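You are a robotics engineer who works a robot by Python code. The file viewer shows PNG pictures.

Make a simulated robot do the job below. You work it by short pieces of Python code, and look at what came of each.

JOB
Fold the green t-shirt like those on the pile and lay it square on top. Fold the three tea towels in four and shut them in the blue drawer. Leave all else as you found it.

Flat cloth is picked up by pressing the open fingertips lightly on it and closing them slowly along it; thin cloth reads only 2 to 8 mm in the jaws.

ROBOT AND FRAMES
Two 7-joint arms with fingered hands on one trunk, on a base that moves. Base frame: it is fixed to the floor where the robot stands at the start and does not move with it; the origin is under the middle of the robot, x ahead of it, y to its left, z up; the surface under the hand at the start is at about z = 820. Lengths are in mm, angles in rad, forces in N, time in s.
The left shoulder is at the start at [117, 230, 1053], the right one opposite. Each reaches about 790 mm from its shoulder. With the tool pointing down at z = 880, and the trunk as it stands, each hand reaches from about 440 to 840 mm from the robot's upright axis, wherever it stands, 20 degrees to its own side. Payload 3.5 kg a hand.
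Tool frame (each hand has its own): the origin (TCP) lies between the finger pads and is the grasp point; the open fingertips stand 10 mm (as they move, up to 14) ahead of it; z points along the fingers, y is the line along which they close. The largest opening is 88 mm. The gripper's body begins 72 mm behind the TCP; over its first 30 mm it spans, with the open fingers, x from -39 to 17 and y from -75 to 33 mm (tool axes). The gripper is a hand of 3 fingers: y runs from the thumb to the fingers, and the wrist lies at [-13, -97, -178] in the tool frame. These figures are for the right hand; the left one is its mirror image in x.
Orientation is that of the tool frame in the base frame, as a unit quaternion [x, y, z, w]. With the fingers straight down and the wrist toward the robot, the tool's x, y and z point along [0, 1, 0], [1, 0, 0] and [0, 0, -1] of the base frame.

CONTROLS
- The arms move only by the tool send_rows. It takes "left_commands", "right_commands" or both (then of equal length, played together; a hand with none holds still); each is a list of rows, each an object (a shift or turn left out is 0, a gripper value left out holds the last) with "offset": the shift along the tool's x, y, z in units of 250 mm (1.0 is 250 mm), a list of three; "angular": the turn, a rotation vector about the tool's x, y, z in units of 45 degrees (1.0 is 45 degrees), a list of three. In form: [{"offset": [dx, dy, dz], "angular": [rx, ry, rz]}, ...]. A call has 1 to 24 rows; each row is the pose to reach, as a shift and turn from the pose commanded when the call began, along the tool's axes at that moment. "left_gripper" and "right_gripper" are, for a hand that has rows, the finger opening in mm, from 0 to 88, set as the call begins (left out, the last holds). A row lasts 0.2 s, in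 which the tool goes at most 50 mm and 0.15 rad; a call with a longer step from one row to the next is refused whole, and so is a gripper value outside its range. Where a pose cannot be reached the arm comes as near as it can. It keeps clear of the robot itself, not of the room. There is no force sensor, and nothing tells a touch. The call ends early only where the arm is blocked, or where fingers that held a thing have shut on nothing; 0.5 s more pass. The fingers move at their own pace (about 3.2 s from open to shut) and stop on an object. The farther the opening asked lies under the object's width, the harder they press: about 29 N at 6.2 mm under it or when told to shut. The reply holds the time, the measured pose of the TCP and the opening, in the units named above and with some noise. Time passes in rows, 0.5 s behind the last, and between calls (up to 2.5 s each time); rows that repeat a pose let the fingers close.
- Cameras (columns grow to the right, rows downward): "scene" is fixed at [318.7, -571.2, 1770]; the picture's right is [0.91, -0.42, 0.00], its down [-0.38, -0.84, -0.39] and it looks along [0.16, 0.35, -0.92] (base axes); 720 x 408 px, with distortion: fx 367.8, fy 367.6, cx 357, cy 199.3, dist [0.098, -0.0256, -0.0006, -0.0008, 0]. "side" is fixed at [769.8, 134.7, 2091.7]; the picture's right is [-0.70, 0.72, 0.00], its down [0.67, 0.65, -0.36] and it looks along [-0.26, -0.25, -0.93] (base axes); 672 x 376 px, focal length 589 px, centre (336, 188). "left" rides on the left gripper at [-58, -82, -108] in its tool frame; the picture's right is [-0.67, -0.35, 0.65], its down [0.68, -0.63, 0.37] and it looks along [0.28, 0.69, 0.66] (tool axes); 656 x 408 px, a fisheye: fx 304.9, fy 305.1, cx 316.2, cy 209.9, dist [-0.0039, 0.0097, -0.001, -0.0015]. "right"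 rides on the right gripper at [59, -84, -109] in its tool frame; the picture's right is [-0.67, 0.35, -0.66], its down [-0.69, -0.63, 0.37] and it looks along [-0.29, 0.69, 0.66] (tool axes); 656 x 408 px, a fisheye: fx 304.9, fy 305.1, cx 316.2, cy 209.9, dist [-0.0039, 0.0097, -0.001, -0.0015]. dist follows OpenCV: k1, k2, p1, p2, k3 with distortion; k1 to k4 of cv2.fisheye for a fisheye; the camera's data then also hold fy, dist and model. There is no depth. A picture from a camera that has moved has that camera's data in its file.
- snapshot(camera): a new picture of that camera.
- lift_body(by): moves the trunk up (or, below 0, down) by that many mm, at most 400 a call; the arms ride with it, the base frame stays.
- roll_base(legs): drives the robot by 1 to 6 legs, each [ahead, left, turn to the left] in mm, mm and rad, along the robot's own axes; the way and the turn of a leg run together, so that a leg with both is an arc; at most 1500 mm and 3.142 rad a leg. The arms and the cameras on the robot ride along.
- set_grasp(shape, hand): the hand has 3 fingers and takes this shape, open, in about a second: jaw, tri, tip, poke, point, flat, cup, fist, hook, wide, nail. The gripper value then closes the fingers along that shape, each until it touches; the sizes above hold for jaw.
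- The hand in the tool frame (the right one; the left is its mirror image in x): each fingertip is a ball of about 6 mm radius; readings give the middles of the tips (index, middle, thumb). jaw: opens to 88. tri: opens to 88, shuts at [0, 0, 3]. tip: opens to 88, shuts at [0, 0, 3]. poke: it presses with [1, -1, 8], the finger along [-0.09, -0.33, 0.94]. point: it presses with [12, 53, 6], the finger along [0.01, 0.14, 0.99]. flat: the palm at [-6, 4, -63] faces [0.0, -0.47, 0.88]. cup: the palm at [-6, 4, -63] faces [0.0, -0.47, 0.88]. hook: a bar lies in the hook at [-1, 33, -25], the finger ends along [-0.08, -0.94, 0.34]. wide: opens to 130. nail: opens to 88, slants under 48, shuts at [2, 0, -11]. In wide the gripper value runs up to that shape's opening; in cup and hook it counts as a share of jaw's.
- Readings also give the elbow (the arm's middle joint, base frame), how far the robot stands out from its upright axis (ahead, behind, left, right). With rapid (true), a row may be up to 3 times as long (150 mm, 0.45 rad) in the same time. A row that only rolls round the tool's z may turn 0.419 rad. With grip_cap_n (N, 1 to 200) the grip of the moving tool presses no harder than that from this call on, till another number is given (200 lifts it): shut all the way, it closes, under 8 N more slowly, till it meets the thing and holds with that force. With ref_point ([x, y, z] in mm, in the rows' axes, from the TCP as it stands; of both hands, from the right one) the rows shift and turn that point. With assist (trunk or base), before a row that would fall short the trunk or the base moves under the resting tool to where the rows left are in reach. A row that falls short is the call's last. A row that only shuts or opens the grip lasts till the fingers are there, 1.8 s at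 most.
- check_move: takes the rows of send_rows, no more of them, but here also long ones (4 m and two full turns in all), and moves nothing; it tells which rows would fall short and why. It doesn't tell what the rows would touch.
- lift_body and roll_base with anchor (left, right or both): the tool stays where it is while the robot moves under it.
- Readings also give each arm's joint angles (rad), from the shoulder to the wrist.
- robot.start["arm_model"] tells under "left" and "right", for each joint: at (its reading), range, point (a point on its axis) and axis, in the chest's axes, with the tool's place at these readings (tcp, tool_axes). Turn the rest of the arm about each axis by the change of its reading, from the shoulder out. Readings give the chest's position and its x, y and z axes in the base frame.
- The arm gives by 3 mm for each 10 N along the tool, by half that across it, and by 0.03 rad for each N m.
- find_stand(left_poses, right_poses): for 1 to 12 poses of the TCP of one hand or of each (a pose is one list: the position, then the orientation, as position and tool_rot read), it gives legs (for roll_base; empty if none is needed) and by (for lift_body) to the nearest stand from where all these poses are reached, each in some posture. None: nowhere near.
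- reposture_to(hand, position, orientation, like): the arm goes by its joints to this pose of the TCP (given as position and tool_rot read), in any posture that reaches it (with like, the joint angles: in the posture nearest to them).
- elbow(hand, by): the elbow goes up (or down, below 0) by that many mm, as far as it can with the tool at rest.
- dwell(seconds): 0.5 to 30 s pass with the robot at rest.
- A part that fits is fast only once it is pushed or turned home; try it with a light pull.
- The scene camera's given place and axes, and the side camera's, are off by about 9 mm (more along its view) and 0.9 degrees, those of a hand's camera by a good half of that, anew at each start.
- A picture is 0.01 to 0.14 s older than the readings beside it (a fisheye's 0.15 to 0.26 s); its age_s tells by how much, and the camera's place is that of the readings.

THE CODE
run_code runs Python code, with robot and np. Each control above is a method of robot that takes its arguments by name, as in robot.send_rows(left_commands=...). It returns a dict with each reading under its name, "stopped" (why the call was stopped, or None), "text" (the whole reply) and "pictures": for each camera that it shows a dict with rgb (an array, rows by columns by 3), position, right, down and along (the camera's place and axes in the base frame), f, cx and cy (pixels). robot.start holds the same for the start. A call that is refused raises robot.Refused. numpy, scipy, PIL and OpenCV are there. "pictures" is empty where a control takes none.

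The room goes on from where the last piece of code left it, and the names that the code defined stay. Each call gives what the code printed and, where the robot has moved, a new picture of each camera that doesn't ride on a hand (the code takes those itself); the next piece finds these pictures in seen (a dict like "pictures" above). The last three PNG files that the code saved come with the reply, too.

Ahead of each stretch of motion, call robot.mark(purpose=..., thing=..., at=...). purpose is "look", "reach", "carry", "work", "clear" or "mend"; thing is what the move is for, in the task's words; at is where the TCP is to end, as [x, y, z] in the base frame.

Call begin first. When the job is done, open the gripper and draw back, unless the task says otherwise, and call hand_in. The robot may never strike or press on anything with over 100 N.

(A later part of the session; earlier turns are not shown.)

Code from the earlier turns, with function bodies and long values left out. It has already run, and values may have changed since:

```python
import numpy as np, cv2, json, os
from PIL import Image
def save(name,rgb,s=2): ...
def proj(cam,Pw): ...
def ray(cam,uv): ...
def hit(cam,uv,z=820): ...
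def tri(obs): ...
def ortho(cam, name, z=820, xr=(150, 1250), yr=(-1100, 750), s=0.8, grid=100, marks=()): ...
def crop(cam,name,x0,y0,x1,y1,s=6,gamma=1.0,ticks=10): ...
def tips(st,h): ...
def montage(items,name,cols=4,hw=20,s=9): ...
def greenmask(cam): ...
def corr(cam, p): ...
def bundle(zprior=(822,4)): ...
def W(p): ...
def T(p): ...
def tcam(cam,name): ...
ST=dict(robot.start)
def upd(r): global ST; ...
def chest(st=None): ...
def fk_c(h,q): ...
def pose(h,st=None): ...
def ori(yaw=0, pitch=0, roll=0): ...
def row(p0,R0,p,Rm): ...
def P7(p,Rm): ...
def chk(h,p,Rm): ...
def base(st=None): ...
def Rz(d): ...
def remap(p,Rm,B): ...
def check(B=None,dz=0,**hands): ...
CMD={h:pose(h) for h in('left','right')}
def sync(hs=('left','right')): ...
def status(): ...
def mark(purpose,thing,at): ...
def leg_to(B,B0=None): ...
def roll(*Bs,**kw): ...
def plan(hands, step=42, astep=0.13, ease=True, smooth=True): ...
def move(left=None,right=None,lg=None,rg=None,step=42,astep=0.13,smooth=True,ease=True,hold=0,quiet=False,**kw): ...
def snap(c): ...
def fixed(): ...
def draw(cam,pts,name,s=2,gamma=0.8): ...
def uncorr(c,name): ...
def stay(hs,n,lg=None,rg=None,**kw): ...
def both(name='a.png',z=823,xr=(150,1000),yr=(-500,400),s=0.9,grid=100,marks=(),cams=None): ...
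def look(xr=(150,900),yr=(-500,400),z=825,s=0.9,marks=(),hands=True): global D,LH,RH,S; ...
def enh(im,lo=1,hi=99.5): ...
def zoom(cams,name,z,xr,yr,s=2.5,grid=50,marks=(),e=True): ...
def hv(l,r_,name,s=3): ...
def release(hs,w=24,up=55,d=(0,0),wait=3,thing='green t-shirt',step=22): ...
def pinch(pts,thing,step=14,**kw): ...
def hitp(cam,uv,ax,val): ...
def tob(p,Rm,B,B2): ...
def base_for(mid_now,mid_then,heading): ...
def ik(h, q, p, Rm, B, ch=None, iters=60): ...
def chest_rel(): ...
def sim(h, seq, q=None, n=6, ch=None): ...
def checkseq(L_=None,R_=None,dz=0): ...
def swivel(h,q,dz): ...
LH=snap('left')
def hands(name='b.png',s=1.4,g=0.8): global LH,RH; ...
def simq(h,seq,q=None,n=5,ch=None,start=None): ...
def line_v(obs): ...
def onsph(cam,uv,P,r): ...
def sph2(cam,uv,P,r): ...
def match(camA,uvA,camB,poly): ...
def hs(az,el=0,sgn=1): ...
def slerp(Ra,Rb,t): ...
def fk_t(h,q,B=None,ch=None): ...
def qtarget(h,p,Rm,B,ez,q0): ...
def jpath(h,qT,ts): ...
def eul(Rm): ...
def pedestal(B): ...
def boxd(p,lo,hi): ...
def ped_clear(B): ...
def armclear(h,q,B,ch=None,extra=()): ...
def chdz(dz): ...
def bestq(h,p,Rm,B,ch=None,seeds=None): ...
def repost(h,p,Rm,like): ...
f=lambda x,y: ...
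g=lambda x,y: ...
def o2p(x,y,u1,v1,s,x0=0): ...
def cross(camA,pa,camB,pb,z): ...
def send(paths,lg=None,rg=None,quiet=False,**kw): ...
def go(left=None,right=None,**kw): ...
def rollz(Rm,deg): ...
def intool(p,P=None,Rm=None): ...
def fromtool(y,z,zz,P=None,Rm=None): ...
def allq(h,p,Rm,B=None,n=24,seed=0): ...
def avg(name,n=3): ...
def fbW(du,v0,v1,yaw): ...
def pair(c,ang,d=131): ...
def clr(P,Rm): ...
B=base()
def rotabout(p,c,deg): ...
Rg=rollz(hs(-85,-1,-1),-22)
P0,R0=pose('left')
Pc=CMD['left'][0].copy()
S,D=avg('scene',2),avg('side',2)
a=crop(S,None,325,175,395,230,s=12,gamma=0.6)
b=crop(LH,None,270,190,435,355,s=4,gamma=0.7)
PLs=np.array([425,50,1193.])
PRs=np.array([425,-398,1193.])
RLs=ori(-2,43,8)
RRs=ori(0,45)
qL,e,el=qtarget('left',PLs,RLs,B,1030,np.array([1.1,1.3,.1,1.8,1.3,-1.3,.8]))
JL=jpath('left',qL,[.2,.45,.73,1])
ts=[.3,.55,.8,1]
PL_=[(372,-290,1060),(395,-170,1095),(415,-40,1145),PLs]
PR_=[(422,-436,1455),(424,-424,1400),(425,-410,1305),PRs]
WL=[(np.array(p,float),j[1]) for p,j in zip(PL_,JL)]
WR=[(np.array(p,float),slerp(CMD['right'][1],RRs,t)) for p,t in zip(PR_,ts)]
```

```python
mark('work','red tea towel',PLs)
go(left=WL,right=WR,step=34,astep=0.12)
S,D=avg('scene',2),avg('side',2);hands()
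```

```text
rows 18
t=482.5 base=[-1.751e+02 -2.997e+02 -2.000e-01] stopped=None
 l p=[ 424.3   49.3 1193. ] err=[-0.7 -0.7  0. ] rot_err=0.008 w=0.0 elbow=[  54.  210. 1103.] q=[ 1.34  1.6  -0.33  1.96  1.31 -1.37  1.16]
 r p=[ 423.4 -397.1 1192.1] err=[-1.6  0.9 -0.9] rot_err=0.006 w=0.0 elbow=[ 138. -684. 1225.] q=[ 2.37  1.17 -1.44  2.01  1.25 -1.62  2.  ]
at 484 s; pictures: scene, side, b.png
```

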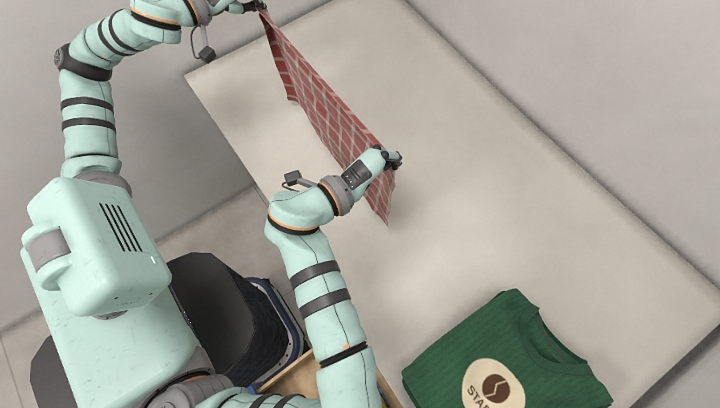

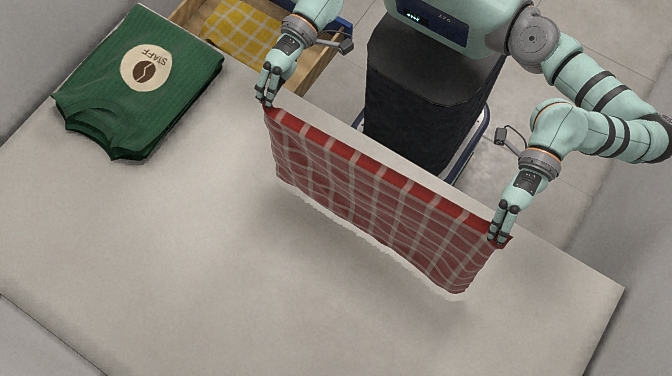

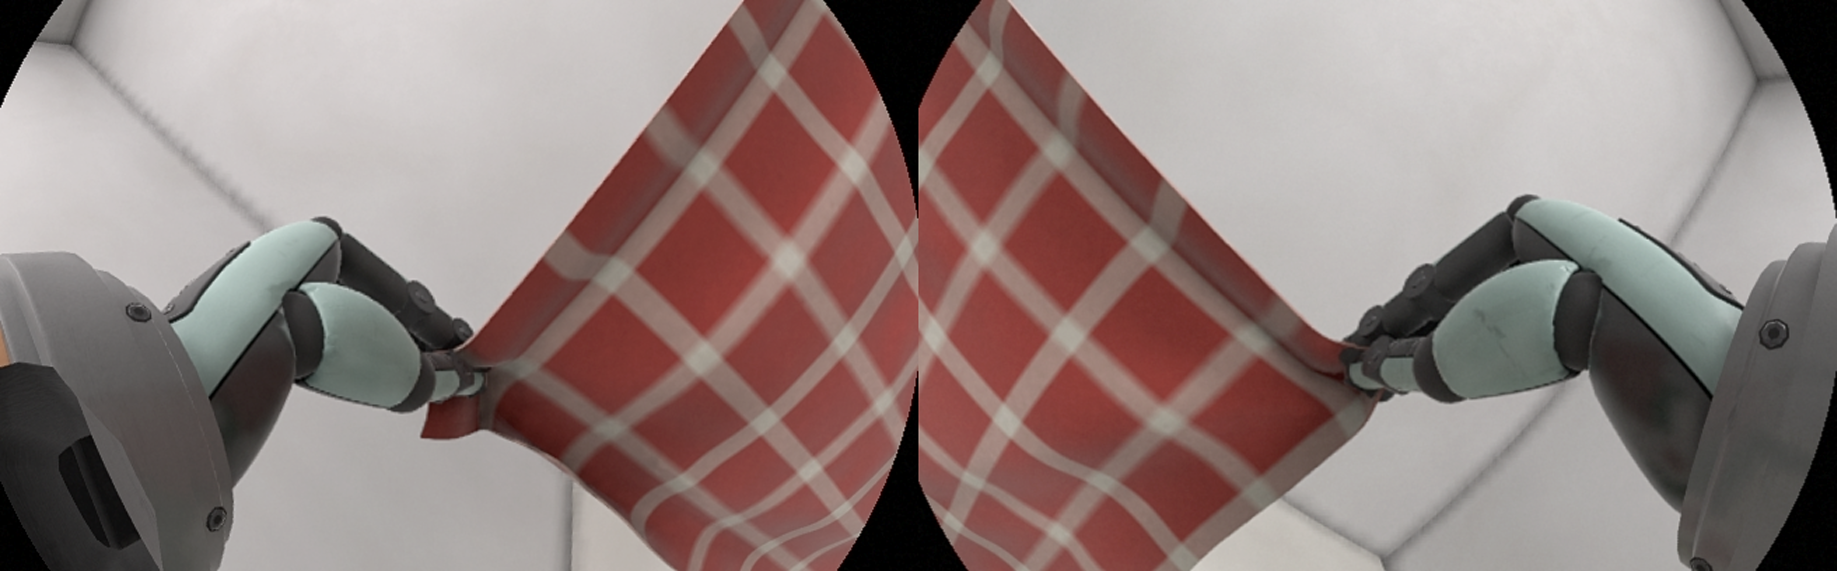

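```python
vL,vR=47,-397
prof=[(375,1184,43),(340,1167,41),(343,1147,40),(394,1123,37),(498,1063,34),(613,986,32)]
WL=[(np.array([u,vL,z],float),ori(-3,p-2,6)) for u,z,p in prof];WR=[(np.array([u,vR,z],float),ori(3,p)) for u,z,p in prof]
back=[(545,950,30),(465,900,28),(395,842,26)]
ql=sim('left',[(B,p,R_) for p,R_ in WL]+[(B,np.array([u,vL,z],float),ori(-3,p,6)) for u,z,p in back],n=3)
qr=sim('right',[(B,p,R_) for p,R_ in WR]+[(B,np.array([u,vR,z],float),ori(3,p)) for u,z,p in back],n=3)
print(check(left=WL,right=WR))
S,D=fixed()
for a,b in (((277,177),(388,225)),((457,294),(293,99))):
    p,e=tri([(D,a),(S,b)]);print(p.round(),e)
```

```text
l [ 375.   47. 1184.] e=0 elbow [ -30.  219. 1151.] v 219..222 zmin 1110 wrist [ 180.   52. 1254.] [ 1.08  1.94 -0.2   2.09  1.44 -1.1   1.22]
l [ 340.   47. 1167.] e=0 elbow [ -99.  194. 1201.] v 194..208 zmin 1181 wrist [ 147.   52. 1244.] [ 1.14  2.24 -0.41  2.21  1.45 -0.82  1.27]
l [ 343.   47. 1147.] e=0 elbow [ -95.  196. 1198.] v 194..196 zmin 1198 wrist [ 152.   51. 1227.] [ 1.14  2.23 -0.45  2.24  1.38 -0.81  1.32]
l [ 394.   47. 1123.] e=0 elbow [  -3.  225. 1121.] v 205..225 zmin 1121 wrist [ 207.   51. 1213.] [ 1.01  1.81 -0.22  2.1   1.39 -1.18  1.22]
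l [ 498.   47. 1063.] e=0 elbow [ 100.  195. 1039.] v 195..221 zmin 1039 wrist [ 316.   51. 1163.] [ 1.2   1.36 -0.41  1.78  1.18 -1.27  1.02]
l [613.  47. 986.] e=0 elbow [ 173.  127. 1001.] v 127..176 zmin 1001 wrist [ 435.   51. 1092.] [ 1.34  1.02 -0.56  1.24  0.99 -1.    0.7 ]
l [545.  47. 950.] e=0 elbow [119. 175. 981.] v 145..175 zmin 981 wrist [ 367.   51. 1056.] [ 1.08  1.18 -0.49  1.63  0.92 -1.06  0.95]
l [465.  47. 900.] e=0 elbow [ 55. 212. 976.] v 189..212 zmin 975 wrist [ 290.   51. 1012.] [ 0.77  1.32 -0.39  1.96  0.82 -1.08  1.18]
l [395.  47. 842.] e=0 elbow [  0. 230. 971.] v 219..230 zmin 971 wrist [224.  50. 960.] [ 0.45  1.39 -0.3   2.17  0.64 -1.06  1.36]
r [ 375. -397. 1184.] e=0 elbow [ 119. -699. 1230.] v -699..-688 zmin 1226 wrist [ 179. -419. 1248.] [ 2.41  1.25 -1.42  2.18  1.37 -1.66  2.04]
r [ 340. -397. 1167.] e=0 elbow [ 109. -704. 1236.] v -704..-701 zmin 1232 wrist [ 146. -419. 1237.] [ 2.45  1.27 -1.42  2.3   1.47 -1.75  2.15]
r [ 343. -397. 1147.] e=0 elbow [ 114. -704. 1230.] v -704..-704 zmin 1230 wrist [ 150. -419. 1221.] [ 2.42  1.27 -1.44  2.32  1.44 -1.75  2.18]
r [ 394. -397. 1123.] e=0 elbow [ 136. -697. 1211.] v -702..-697 zmin 1211 wrist [ 206. -418. 1207.] [ 2.31  1.22 -1.46  2.17  1.32 -1.61  2.06]
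r [ 498. -397. 1063.] e=0 elbow [ 180. -672. 1168.] v -691..-672 zmin 1168 wrist [ 314. -418. 1157.] [ 2.11  1.07 -1.51  1.83  1.07 -1.33  1.87]
r [ 613. -397.  986.] e=0 elbow [ 224. -613. 1113.] v -657..-613 zmin 1113 wrist [ 432. -418. 1086.] [ 1.95  0.81 -1.55  1.27  0.91 -0.94  1.63]
r [ 545. -397.  950.] e=0 elbow [ 210. -652. 1109.] v -652..-628 zmin 1109 wrist [ 368. -418. 1056.] [ 1.91  0.93 -1.56  1.64  0.86 -1.16  1.87]
r [ 465. -397.  900.] e=0 elbow [ 200. -678. 1093.] v -678..-662 zmin 1093 wrist [ 292. -418. 1012.] [ 1.83  1.01 -1.58  1.98  0.82 -1.41  2.13]
r [ 395. -397.  842.] e=0 elbow [ 199. -685. 1061.] v -685..-681 zmin 1061 wrist [ 226. -417.  960.] [ 1.71  1.   -1.62  2.19  0.77 -1.65  2.35]
every row is in reach
[ 436. -407.  853.] [1.3538134654295186, 1.3538134654293548]
[446.  65. 858.] [0.7689704973285092, 0.7689704973285656]
at 485 s; pictures: scene, side
```

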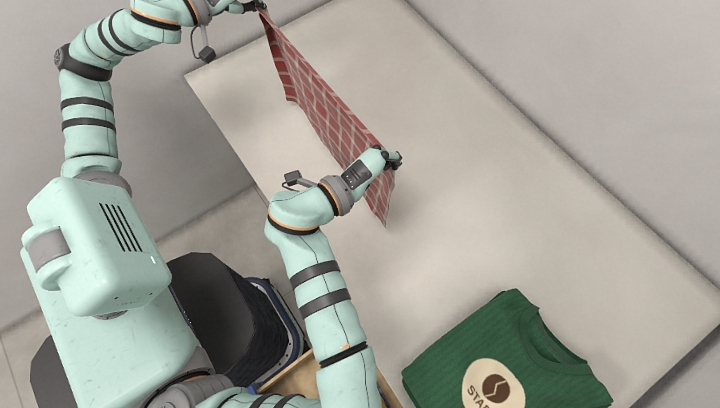

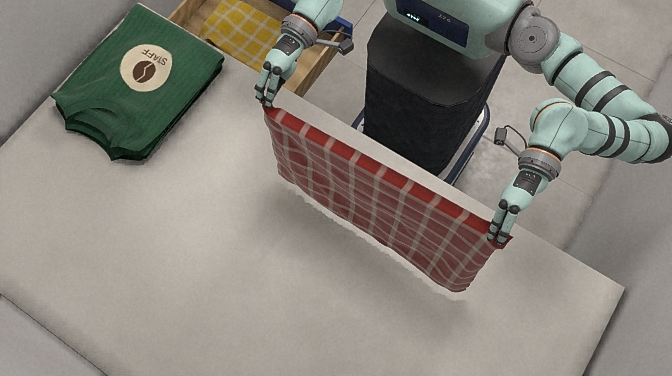

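```python
q0=swivel('left',ST['left_joint angles'],-75);r=simq('left',[(B,p,R_) for p,R_ in WL],q=q0);print(r['E'],r['M'],r['Q'][:,1].max(),r['vmax'],r['zmin'])
mark('work','red tea towel',WR[-1][0])
upd(robot.elbow(hand='left',by=-75));status()
go(left=WL,right=WR,step=26)
S,D=avg('scene',2),avg('side',2);hands()
zoom([S,D],'c.png',821,(280,700),(-470,140),s=1.6,e=False)
```

```text
0.19476118331436804 0.28391995208802445 1.3493612435370155 213.00858839040393 951.3452382412153
t=486.3 base=[-1.751e+02 -2.997e+02 -2.000e-01] stopped=None
 l p=[ 423.5   49.  1193.1] err=[-1.5 -1.   0.1] rot_err=0.009 w=0.0 elbow=[ 124.  176. 1027.] q=[ 1.24  1.22  0.05  1.95  1.28 -1.76  1.03]
 r p=[ 422.6 -397.6 1192. ] err=[-2.4  0.4 -1. ] rot_err=0.007 w=0.0 elbow=[ 138. -684. 1224.] q=[ 2.37  1.17 -1.44  2.01  1.25 -1.62  1.99]
rows 18
t=490.6 base=[-1.751e+02 -2.997e+02 -2.000e-01] stopped=None
 l p=[612.2  46.3 986.1] err=[-0.8 -0.7  0.1] rot_err=0.005 w=0.0 elbow=[185.  93. 958.] q=[ 1.25  0.82 -0.18  1.25  0.87 -1.17  0.53]
 r p=[ 611.5 -397.2  986.2] err=[-1.5 -0.2  0.2] rot_err=0.007 w=0.0 elbow=[ 222. -618. 1113.] q=[ 1.96  0.82 -1.54  1.29  0.9  -0.95  1.64]
at 491 s; pictures: scene, side, b.png, c.png
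```

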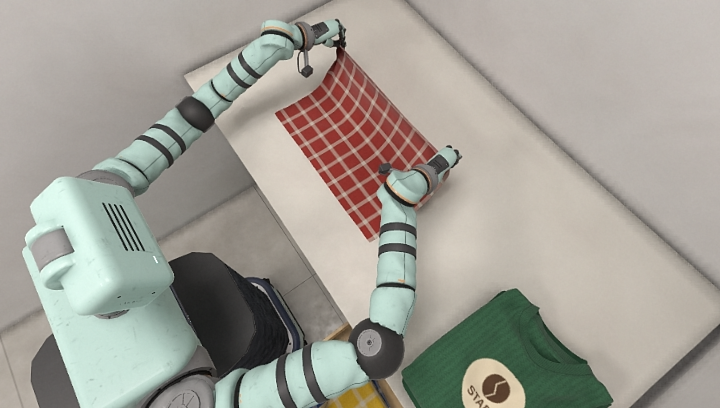

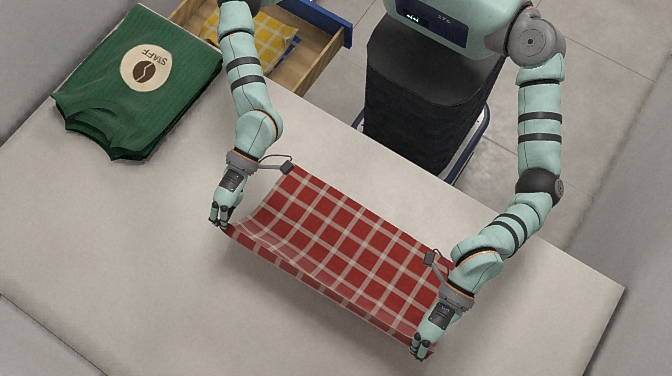

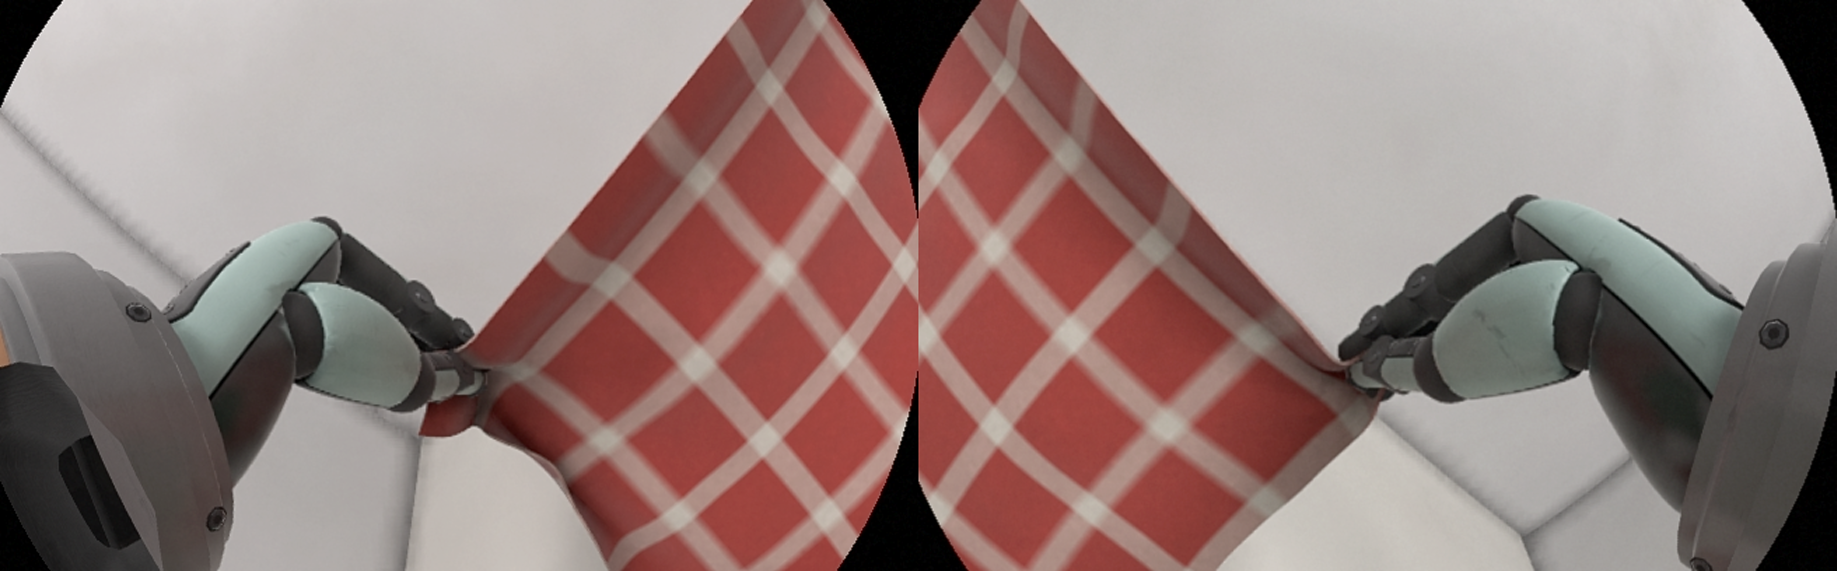

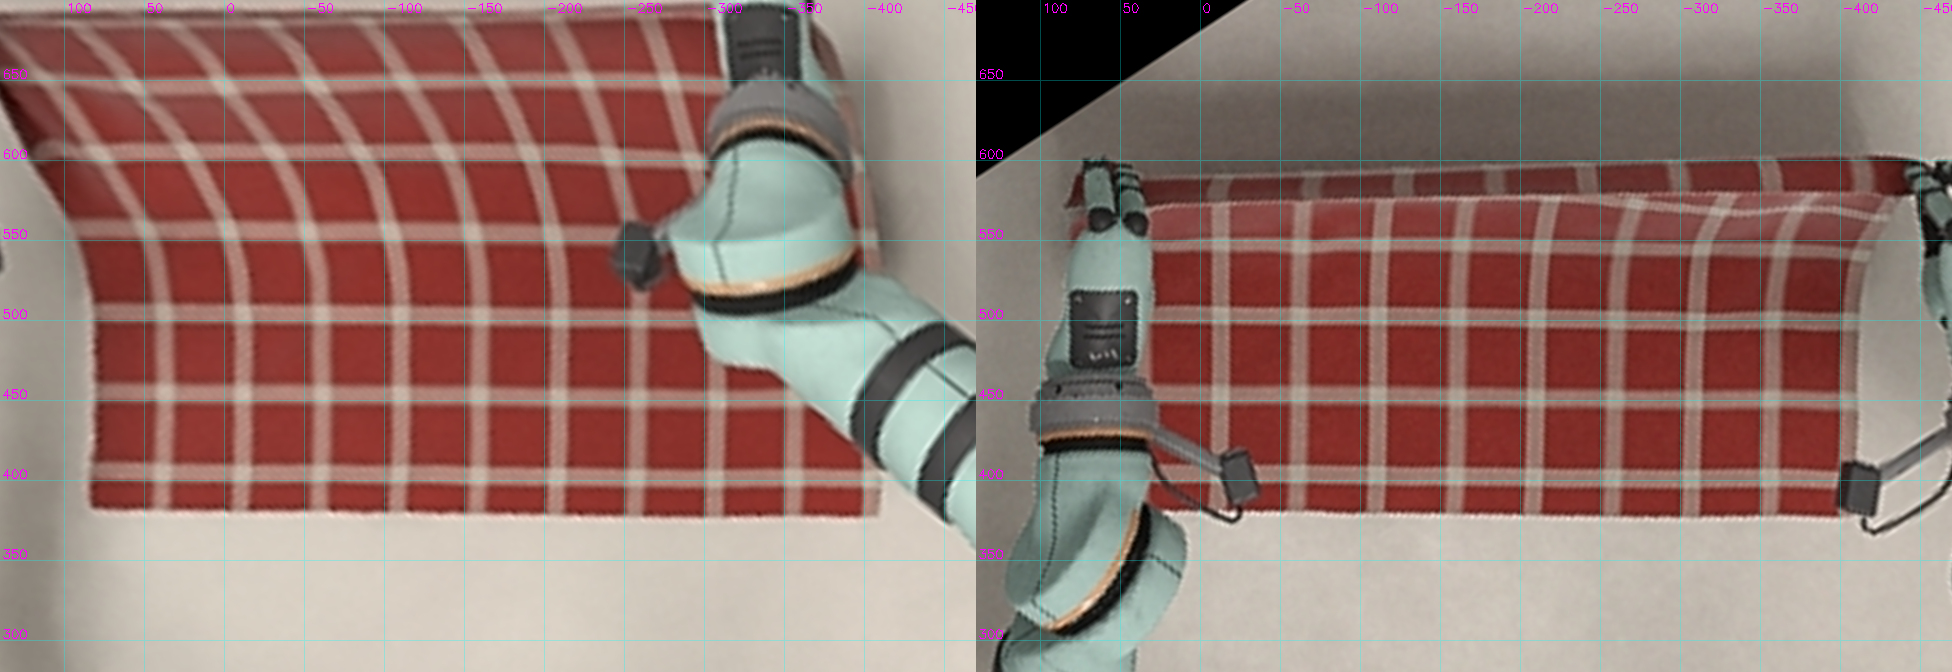

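```python
status()
import inspect
S=avg('scene',4); D=avg('side',4)
zoom([S,D],'a.png',821,(300,800),(-500,200),s=1.3,grid=50,marks=[(381,83),(377,-409)])
```

```text
t=490.6 base=[-1.751e+02 -2.997e+02 -2.000e-01] stopped=None
 l p=[612.2  46.3 986.1] err=[-0.8 -0.7  0.1] rot_err=0.005 w=0.0 elbow=[185.  93. 958.] q=[ 1.25  0.82 -0.18  1.25  0.87 -1.17  0.53]
 r p=[ 611.5 -397.2  986.2] err=[-1.5 -0.2  0.2] rot_err=0.007 w=0.0 elbow=[ 222. -618. 1113.] q=[ 1.96  0.82 -1.54  1.29  0.9  -0.95  1.64]
at 491 s; pictures: a.png
```

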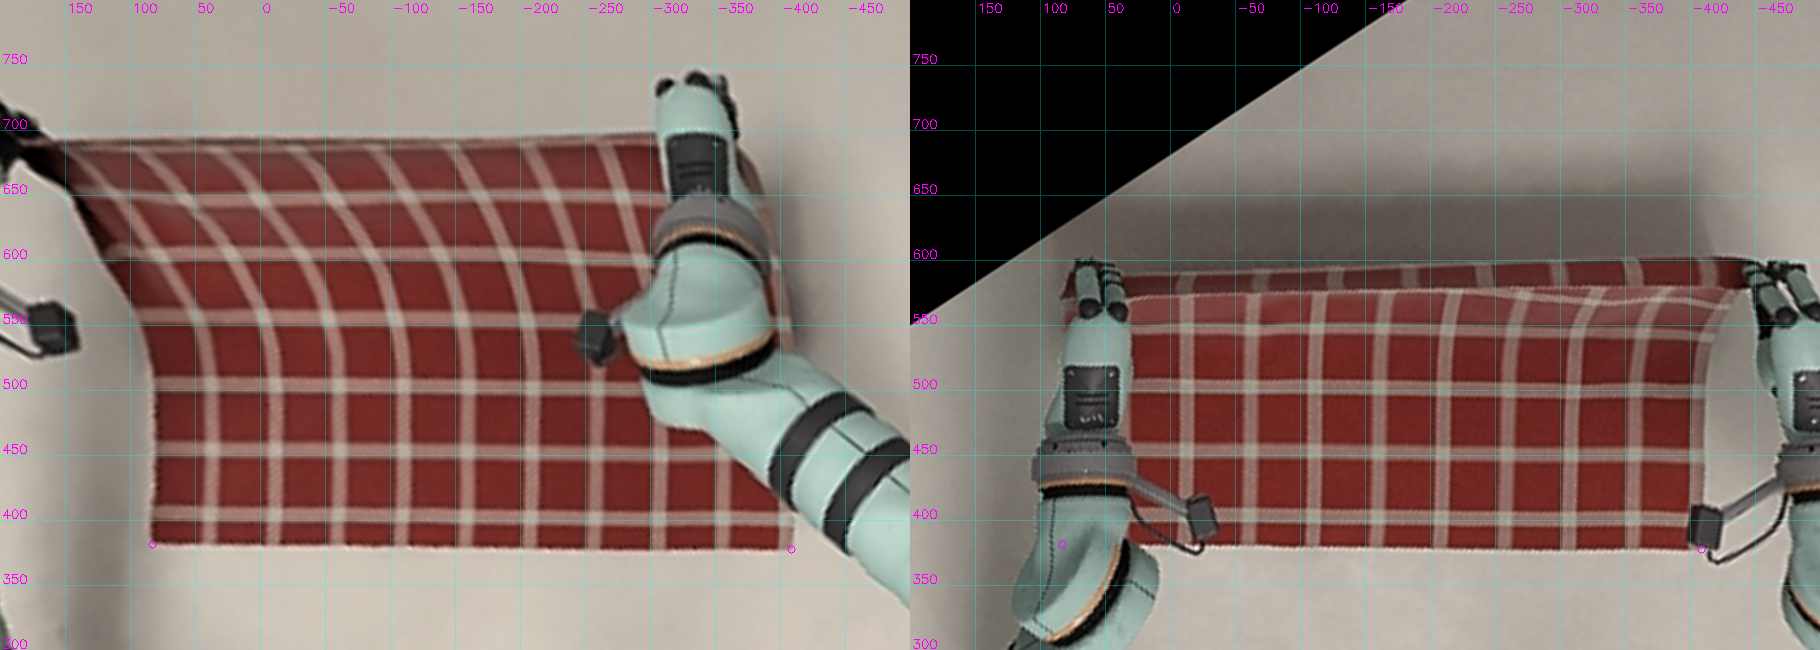

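```python
Lp=[((574,47,968),ori(-3,30,6)),((520,48,945),ori(-3,29,5)),((465,48,905),ori(-3,28,4)),((426,49,862),ori(-3,26,3)),((406,49,840),ori(-3,25,2))]
Rp=[((572,-397,968),ori(3,31)),((516,-396,945),ori(3,29)),((461,-396,905),ori(3,28)),((422,-395,862),ori(3,26)),((402,-395,840),ori(3,25))]
print(check(left=Lp,right=Rp))
B=base()
print(B)
print(sim('left',[(B,np.array(p,float),R) for p,R in Lp]))
print(sim('right',[(B,np.array(p,float),R) for p,R in Rp]))
```

```text
every row is in reach
[-1.75112425e+02 -2.99737366e+02 -2.21914554e-01]
l [574.  47. 968.] e=0 elbow [157. 118. 929.] v 99..118 zmin 929 wrist [ 396.   51. 1074.] [ 1.09  0.87 -0.14  1.48  0.88 -1.25  0.64]
l [520.  48. 945.] e=0 elbow [116. 146. 904.] v 123..146 zmin 904 wrist [ 344.   55. 1054.] [ 0.9   0.92 -0.07  1.73  0.93 -1.33  0.75]
l [465.  48. 905.] e=0 elbow [ 64. 165. 877.] v 149..165 zmin 877 wrist [ 291.   58. 1018.] [ 0.66  0.94  0.01  1.95  0.92 -1.33  0.82]
l [426.  49. 862.] e=0 elbow [ 21. 172. 857.] v 167..172 zmin 857 wrist [256.  62. 980.] [ 0.48  0.93  0.06  2.05  0.89 -1.29  0.83]
l [406.  49. 840.] e=0 elbow [ -2. 174. 848.] v 173..174 zmin 848 wrist [238.  65. 961.] [ 0.39  0.91  0.08  2.1   0.87 -1.25  0.82]
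[ 0.38869097  0.91091726  0.07648951  2.09827458  0.87131115 -1.24694107
  0.82364292]
r [ 572. -397.  968.] e=0 elbow [ 216. -640. 1111.] v -640..-620 zmin 1111 wrist [ 393. -418. 1071.] [ 1.93  0.9  -1.55  1.52  0.88 -1.09  1.78]
r [ 516. -396.  945.] e=0 elbow [ 205. -664. 1111.] v -664..-645 zmin 1111 wrist [ 341. -417. 1054.] [ 1.91  0.98 -1.55  1.78  0.89 -1.26  1.94]
r [ 461. -396.  905.] e=0 elbow [ 200. -679. 1096.] v -679..-667 zmin 1096 wrist [ 288. -417. 1018.] [ 1.84  1.02 -1.57  2.    0.85 -1.43  2.14]
r [ 422. -395.  862.] e=0 elbow [ 201. -682. 1074.] v -682..-680 zmin 1074 wrist [ 253. -415.  981.] [ 1.77  1.01 -1.6   2.11  0.81 -1.55  2.27]
r [ 402. -395.  840.] e=0 elbow [ 202. -683. 1062.] v -683..-682 zmin 1062 wrist [ 235. -415.  961.] [ 1.73  0.99 -1.62  2.16  0.79 -1.62  2.33]
[ 1.72500812  0.99418208 -1.62137047  2.16263268  0.78865332 -1.61553199
  2.32940095]
at 491 s; pictures: scene, side
```

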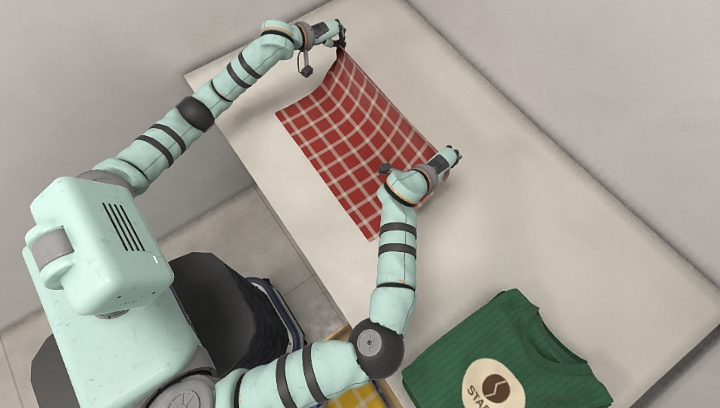

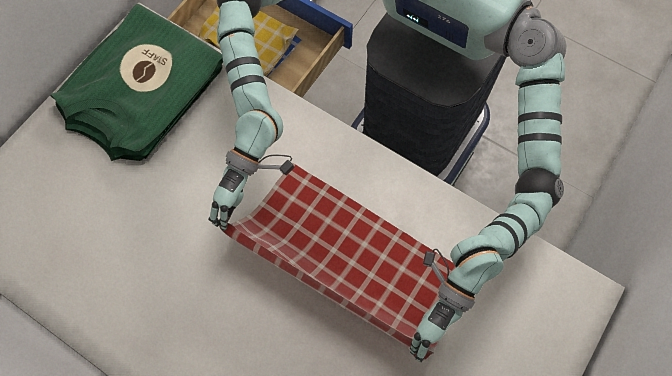

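```python
mark('work','red tea towel',(406,49,840))
go(left=Lp,right=Rp,step=26)
S=avg('scene',4); D=avg('side',4)
zoom([S,D],'a.png',823,(300,650),(-500,200),s=1.4,grid=50,marks=[(381,83),(377,-409)])
hands()
```

```text
rows 12
t=493.6 base=[-1.751e+02 -2.997e+02 -2.000e-01] stopped=None
 l p=[405.7  48.3 840.3] err=[-0.3 -0.7  0.3] rot_err=0.011 w=0.0 elbow=[ -2. 172. 851.] q=[ 0.4   0.91  0.06  2.09  0.85 -1.24  0.83]
 r p=[ 400.5 -395.1  839.5] err=[-1.5 -0.1 -0.5] rot_err=0.005 w=0.0 elbow=[ 199. -686. 1060.] q=[ 1.71  1.   -1.61  2.16  0.77 -1.61  2.32]
at 494 s; pictures: scene, side, a.png, b.png
```

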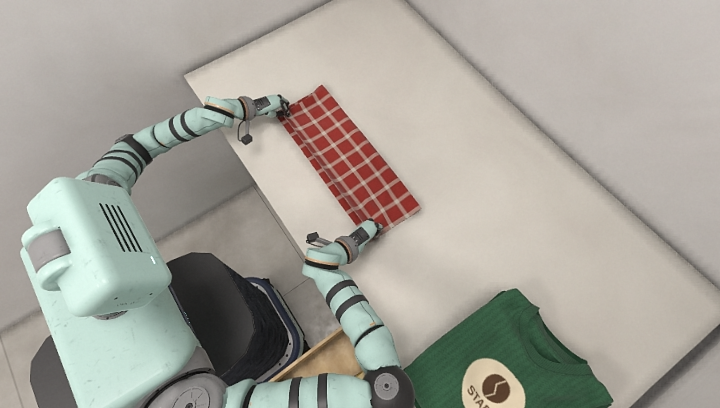

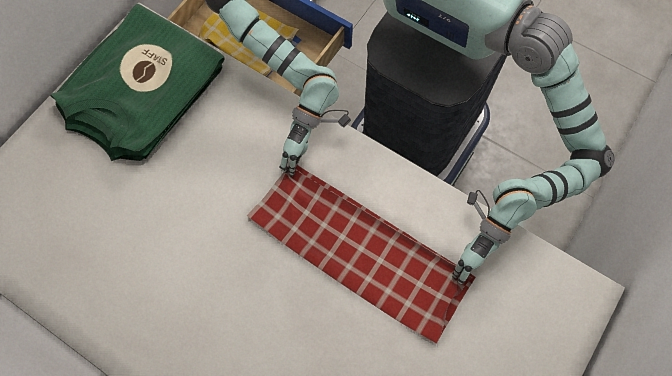

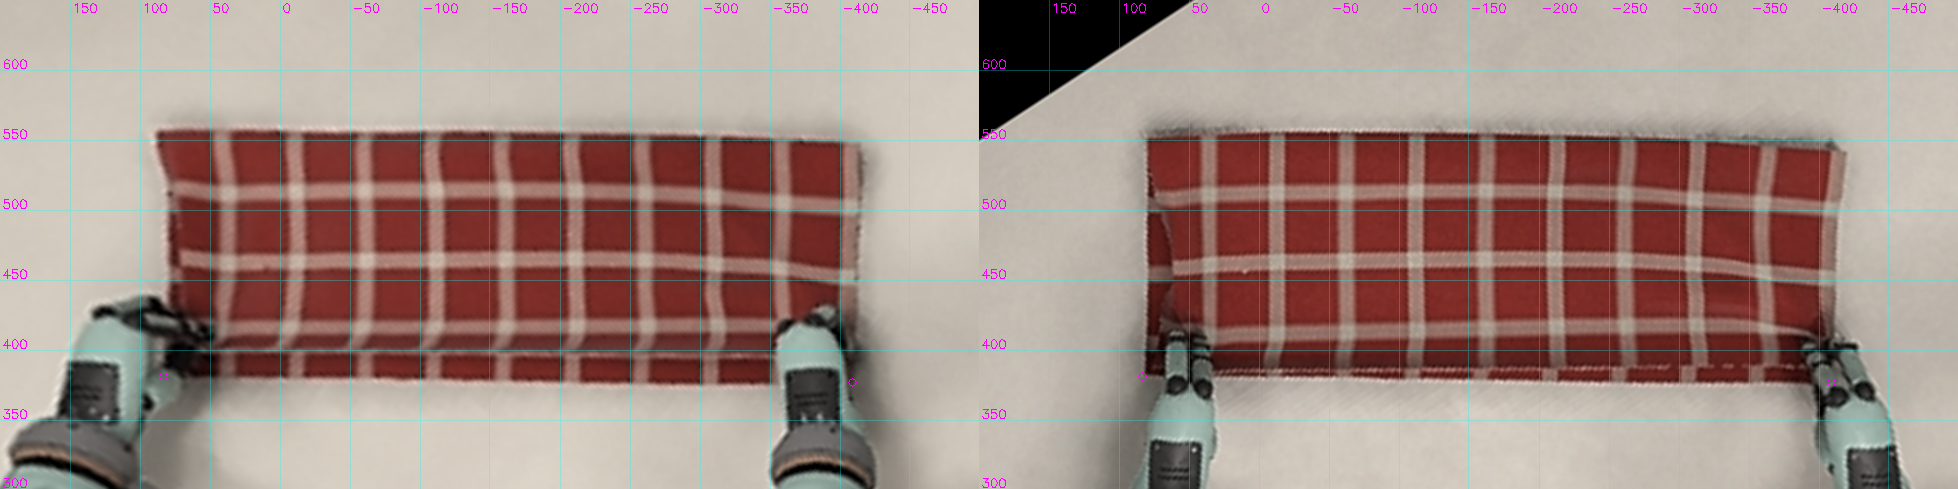

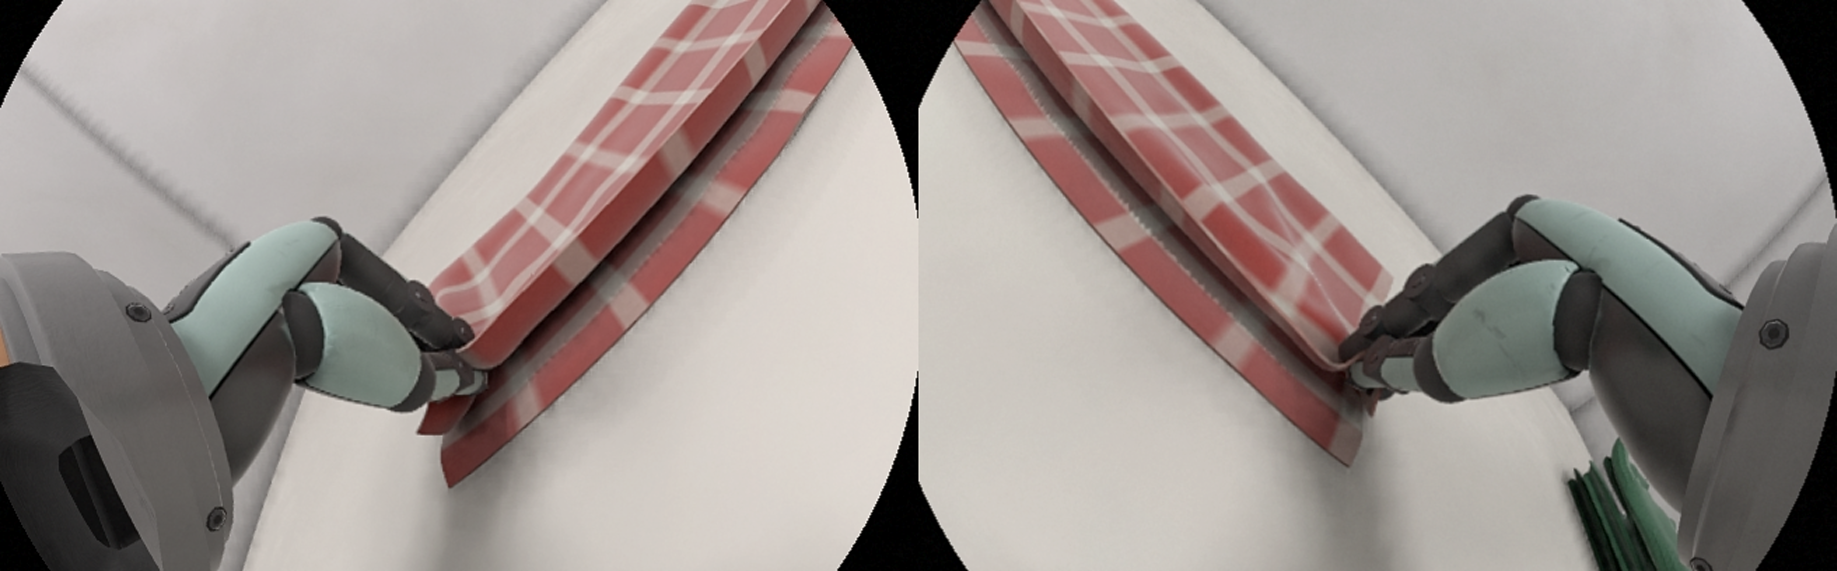

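```python
pl,Rl=CMD['left']; pr,Rr=CMD['right']
print(pl,pr)
offL=[(0,0,0),(0,1,0),(-3,4,0),(-9,10,1),(-19,18,5),(-30,24,16),(-36,24,36),(-36,18,58)]
offR=[(0,0,0),(0,0,0),(-3,-1,0),(-9,-2,1),(-19,-3,5),(-30,-4,16),(-36,-4,36),(-36,-2,58)]
PL=[(np.array(pl)+np.array(o),Rl) for o in offL]; PR=[(np.array(pr)+np.array(o),Rr) for o in offR]
print(check(left=PL,right=PR))
```

```text
[406.  49. 840.] [ 402. -395.  840.]
every row is in reach
at 494 s; pictures: scene, side
```

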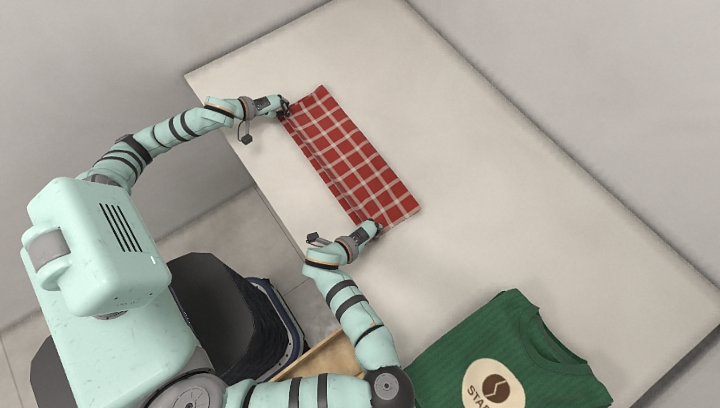

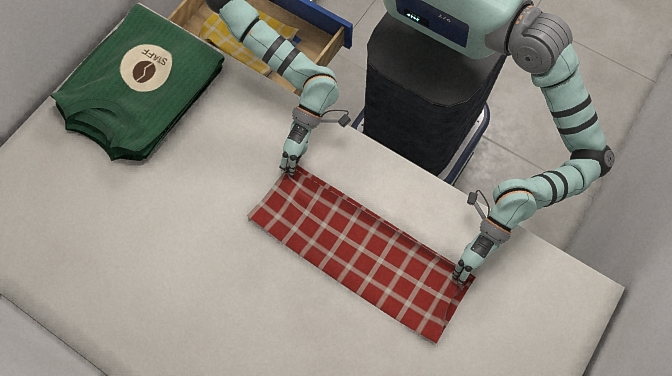

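```python
mark('clear','red tea towel',tuple(PL[-1][0]))
send({'left':PL,'right':PR},lg=30,rg=30)
S=avg('scene',4); D=avg('side',4)
zoom([S,D],'a.png',823,(300,650),(-500,200),s=1.4,grid=50,marks=[(381,83),(377,-409)])
hands()
```

```text
rows 8
t=497.2 base=[-1.751e+02 -2.997e+02 -2.000e-01] stopped=None
 l p=[369.4  66.6 897.8] err=[-0.6 -0.4 -0.2] rot_err=0.003 w=28.9 elbow=[-22. 205. 893.] q=[ 0.31  1.08  0.24  2.22  1.08 -1.33  0.92]
 r p=[ 366.3 -397.1  898.1] err=[ 0.3 -0.1  0.1] rot_err=0.004 w=31.0 elbow=[ 188. -696. 1099.] q=[ 1.83  1.08 -1.55  2.33  0.99 -1.74  2.36]
at 497 s; pictures: scene, side, a.png, b.png
```

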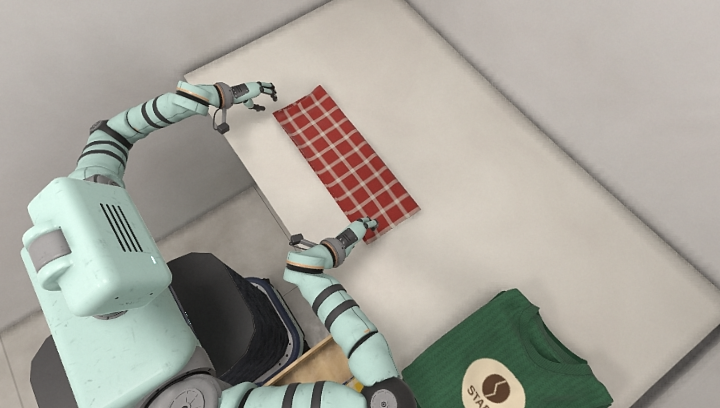

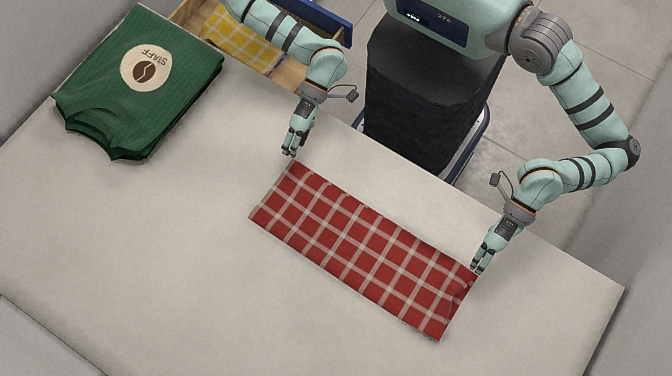

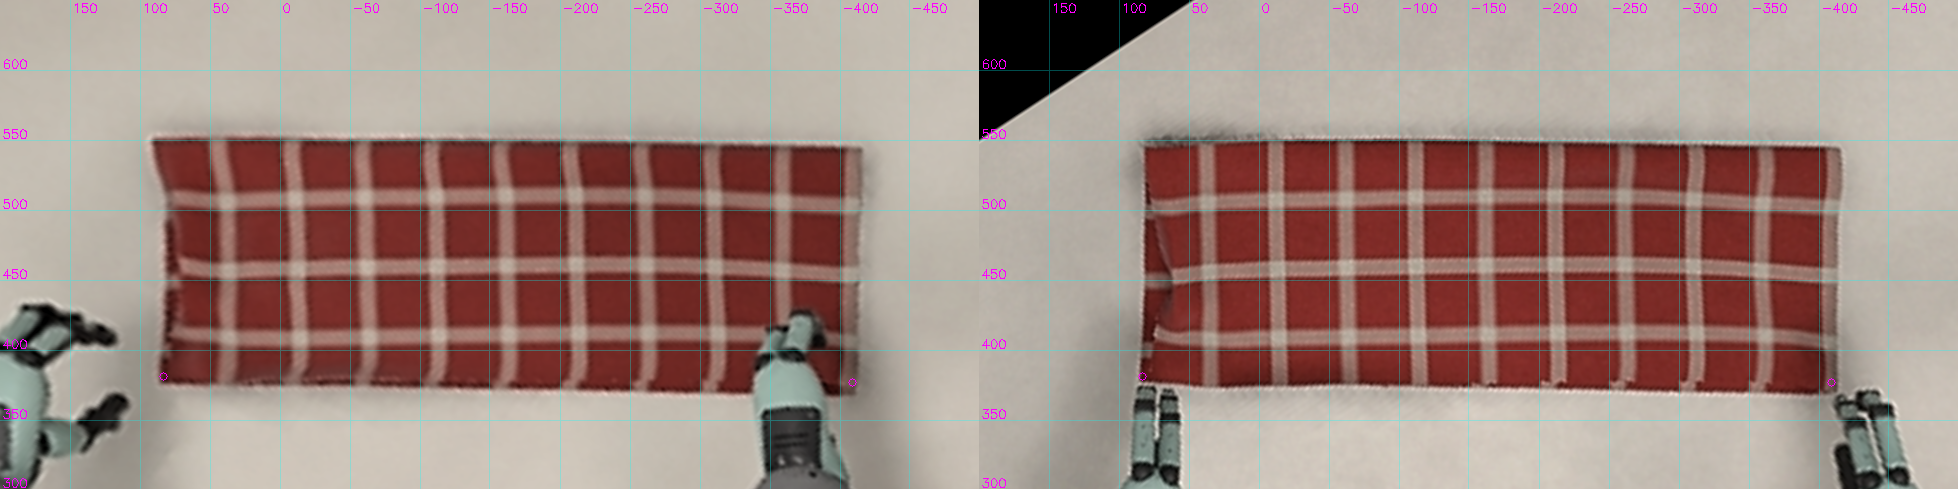

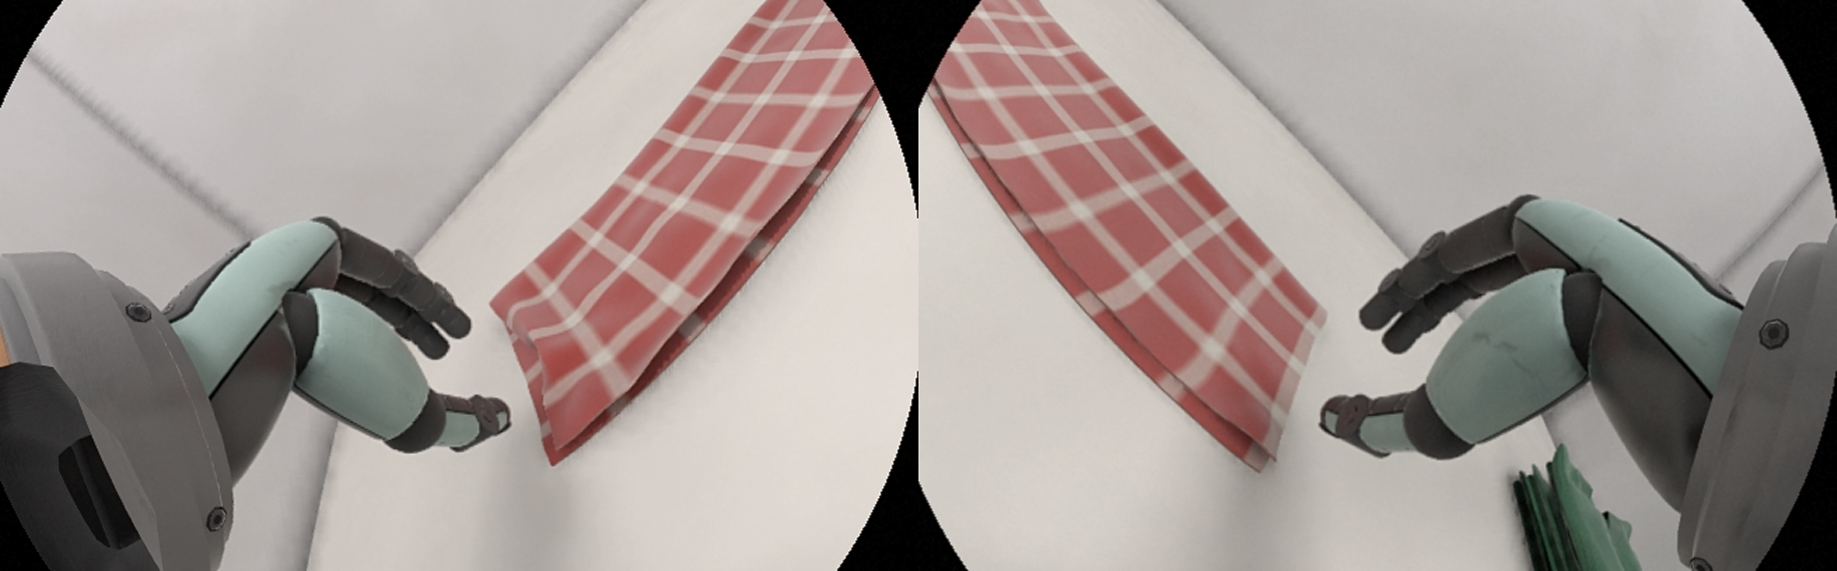

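```python
zoom([D,LH],'a.png',824,(340,580),(-30,130),s=4,grid=20,e=False)
B=base()
for yaw in (-80,-76,-72,-68):
    for u in (527,):
        pts=[((u,-162.5,856),ori(yaw,0)),((u,-162.5,828.3),ori(yaw,0))]
        print(yaw,u,check(left=pts))
print(check(right=[((397,-162.5,856),ori(86,0)),((397,-162.5,828.3),ori(86,0))]))
```

```text
-80 527 every row is in reach
-76 527 every row is in reach
-72 527 every row is in reach
-68 527 every row is in reach
every row is in reach
at 497 s; pictures: scene, side, a.png
```

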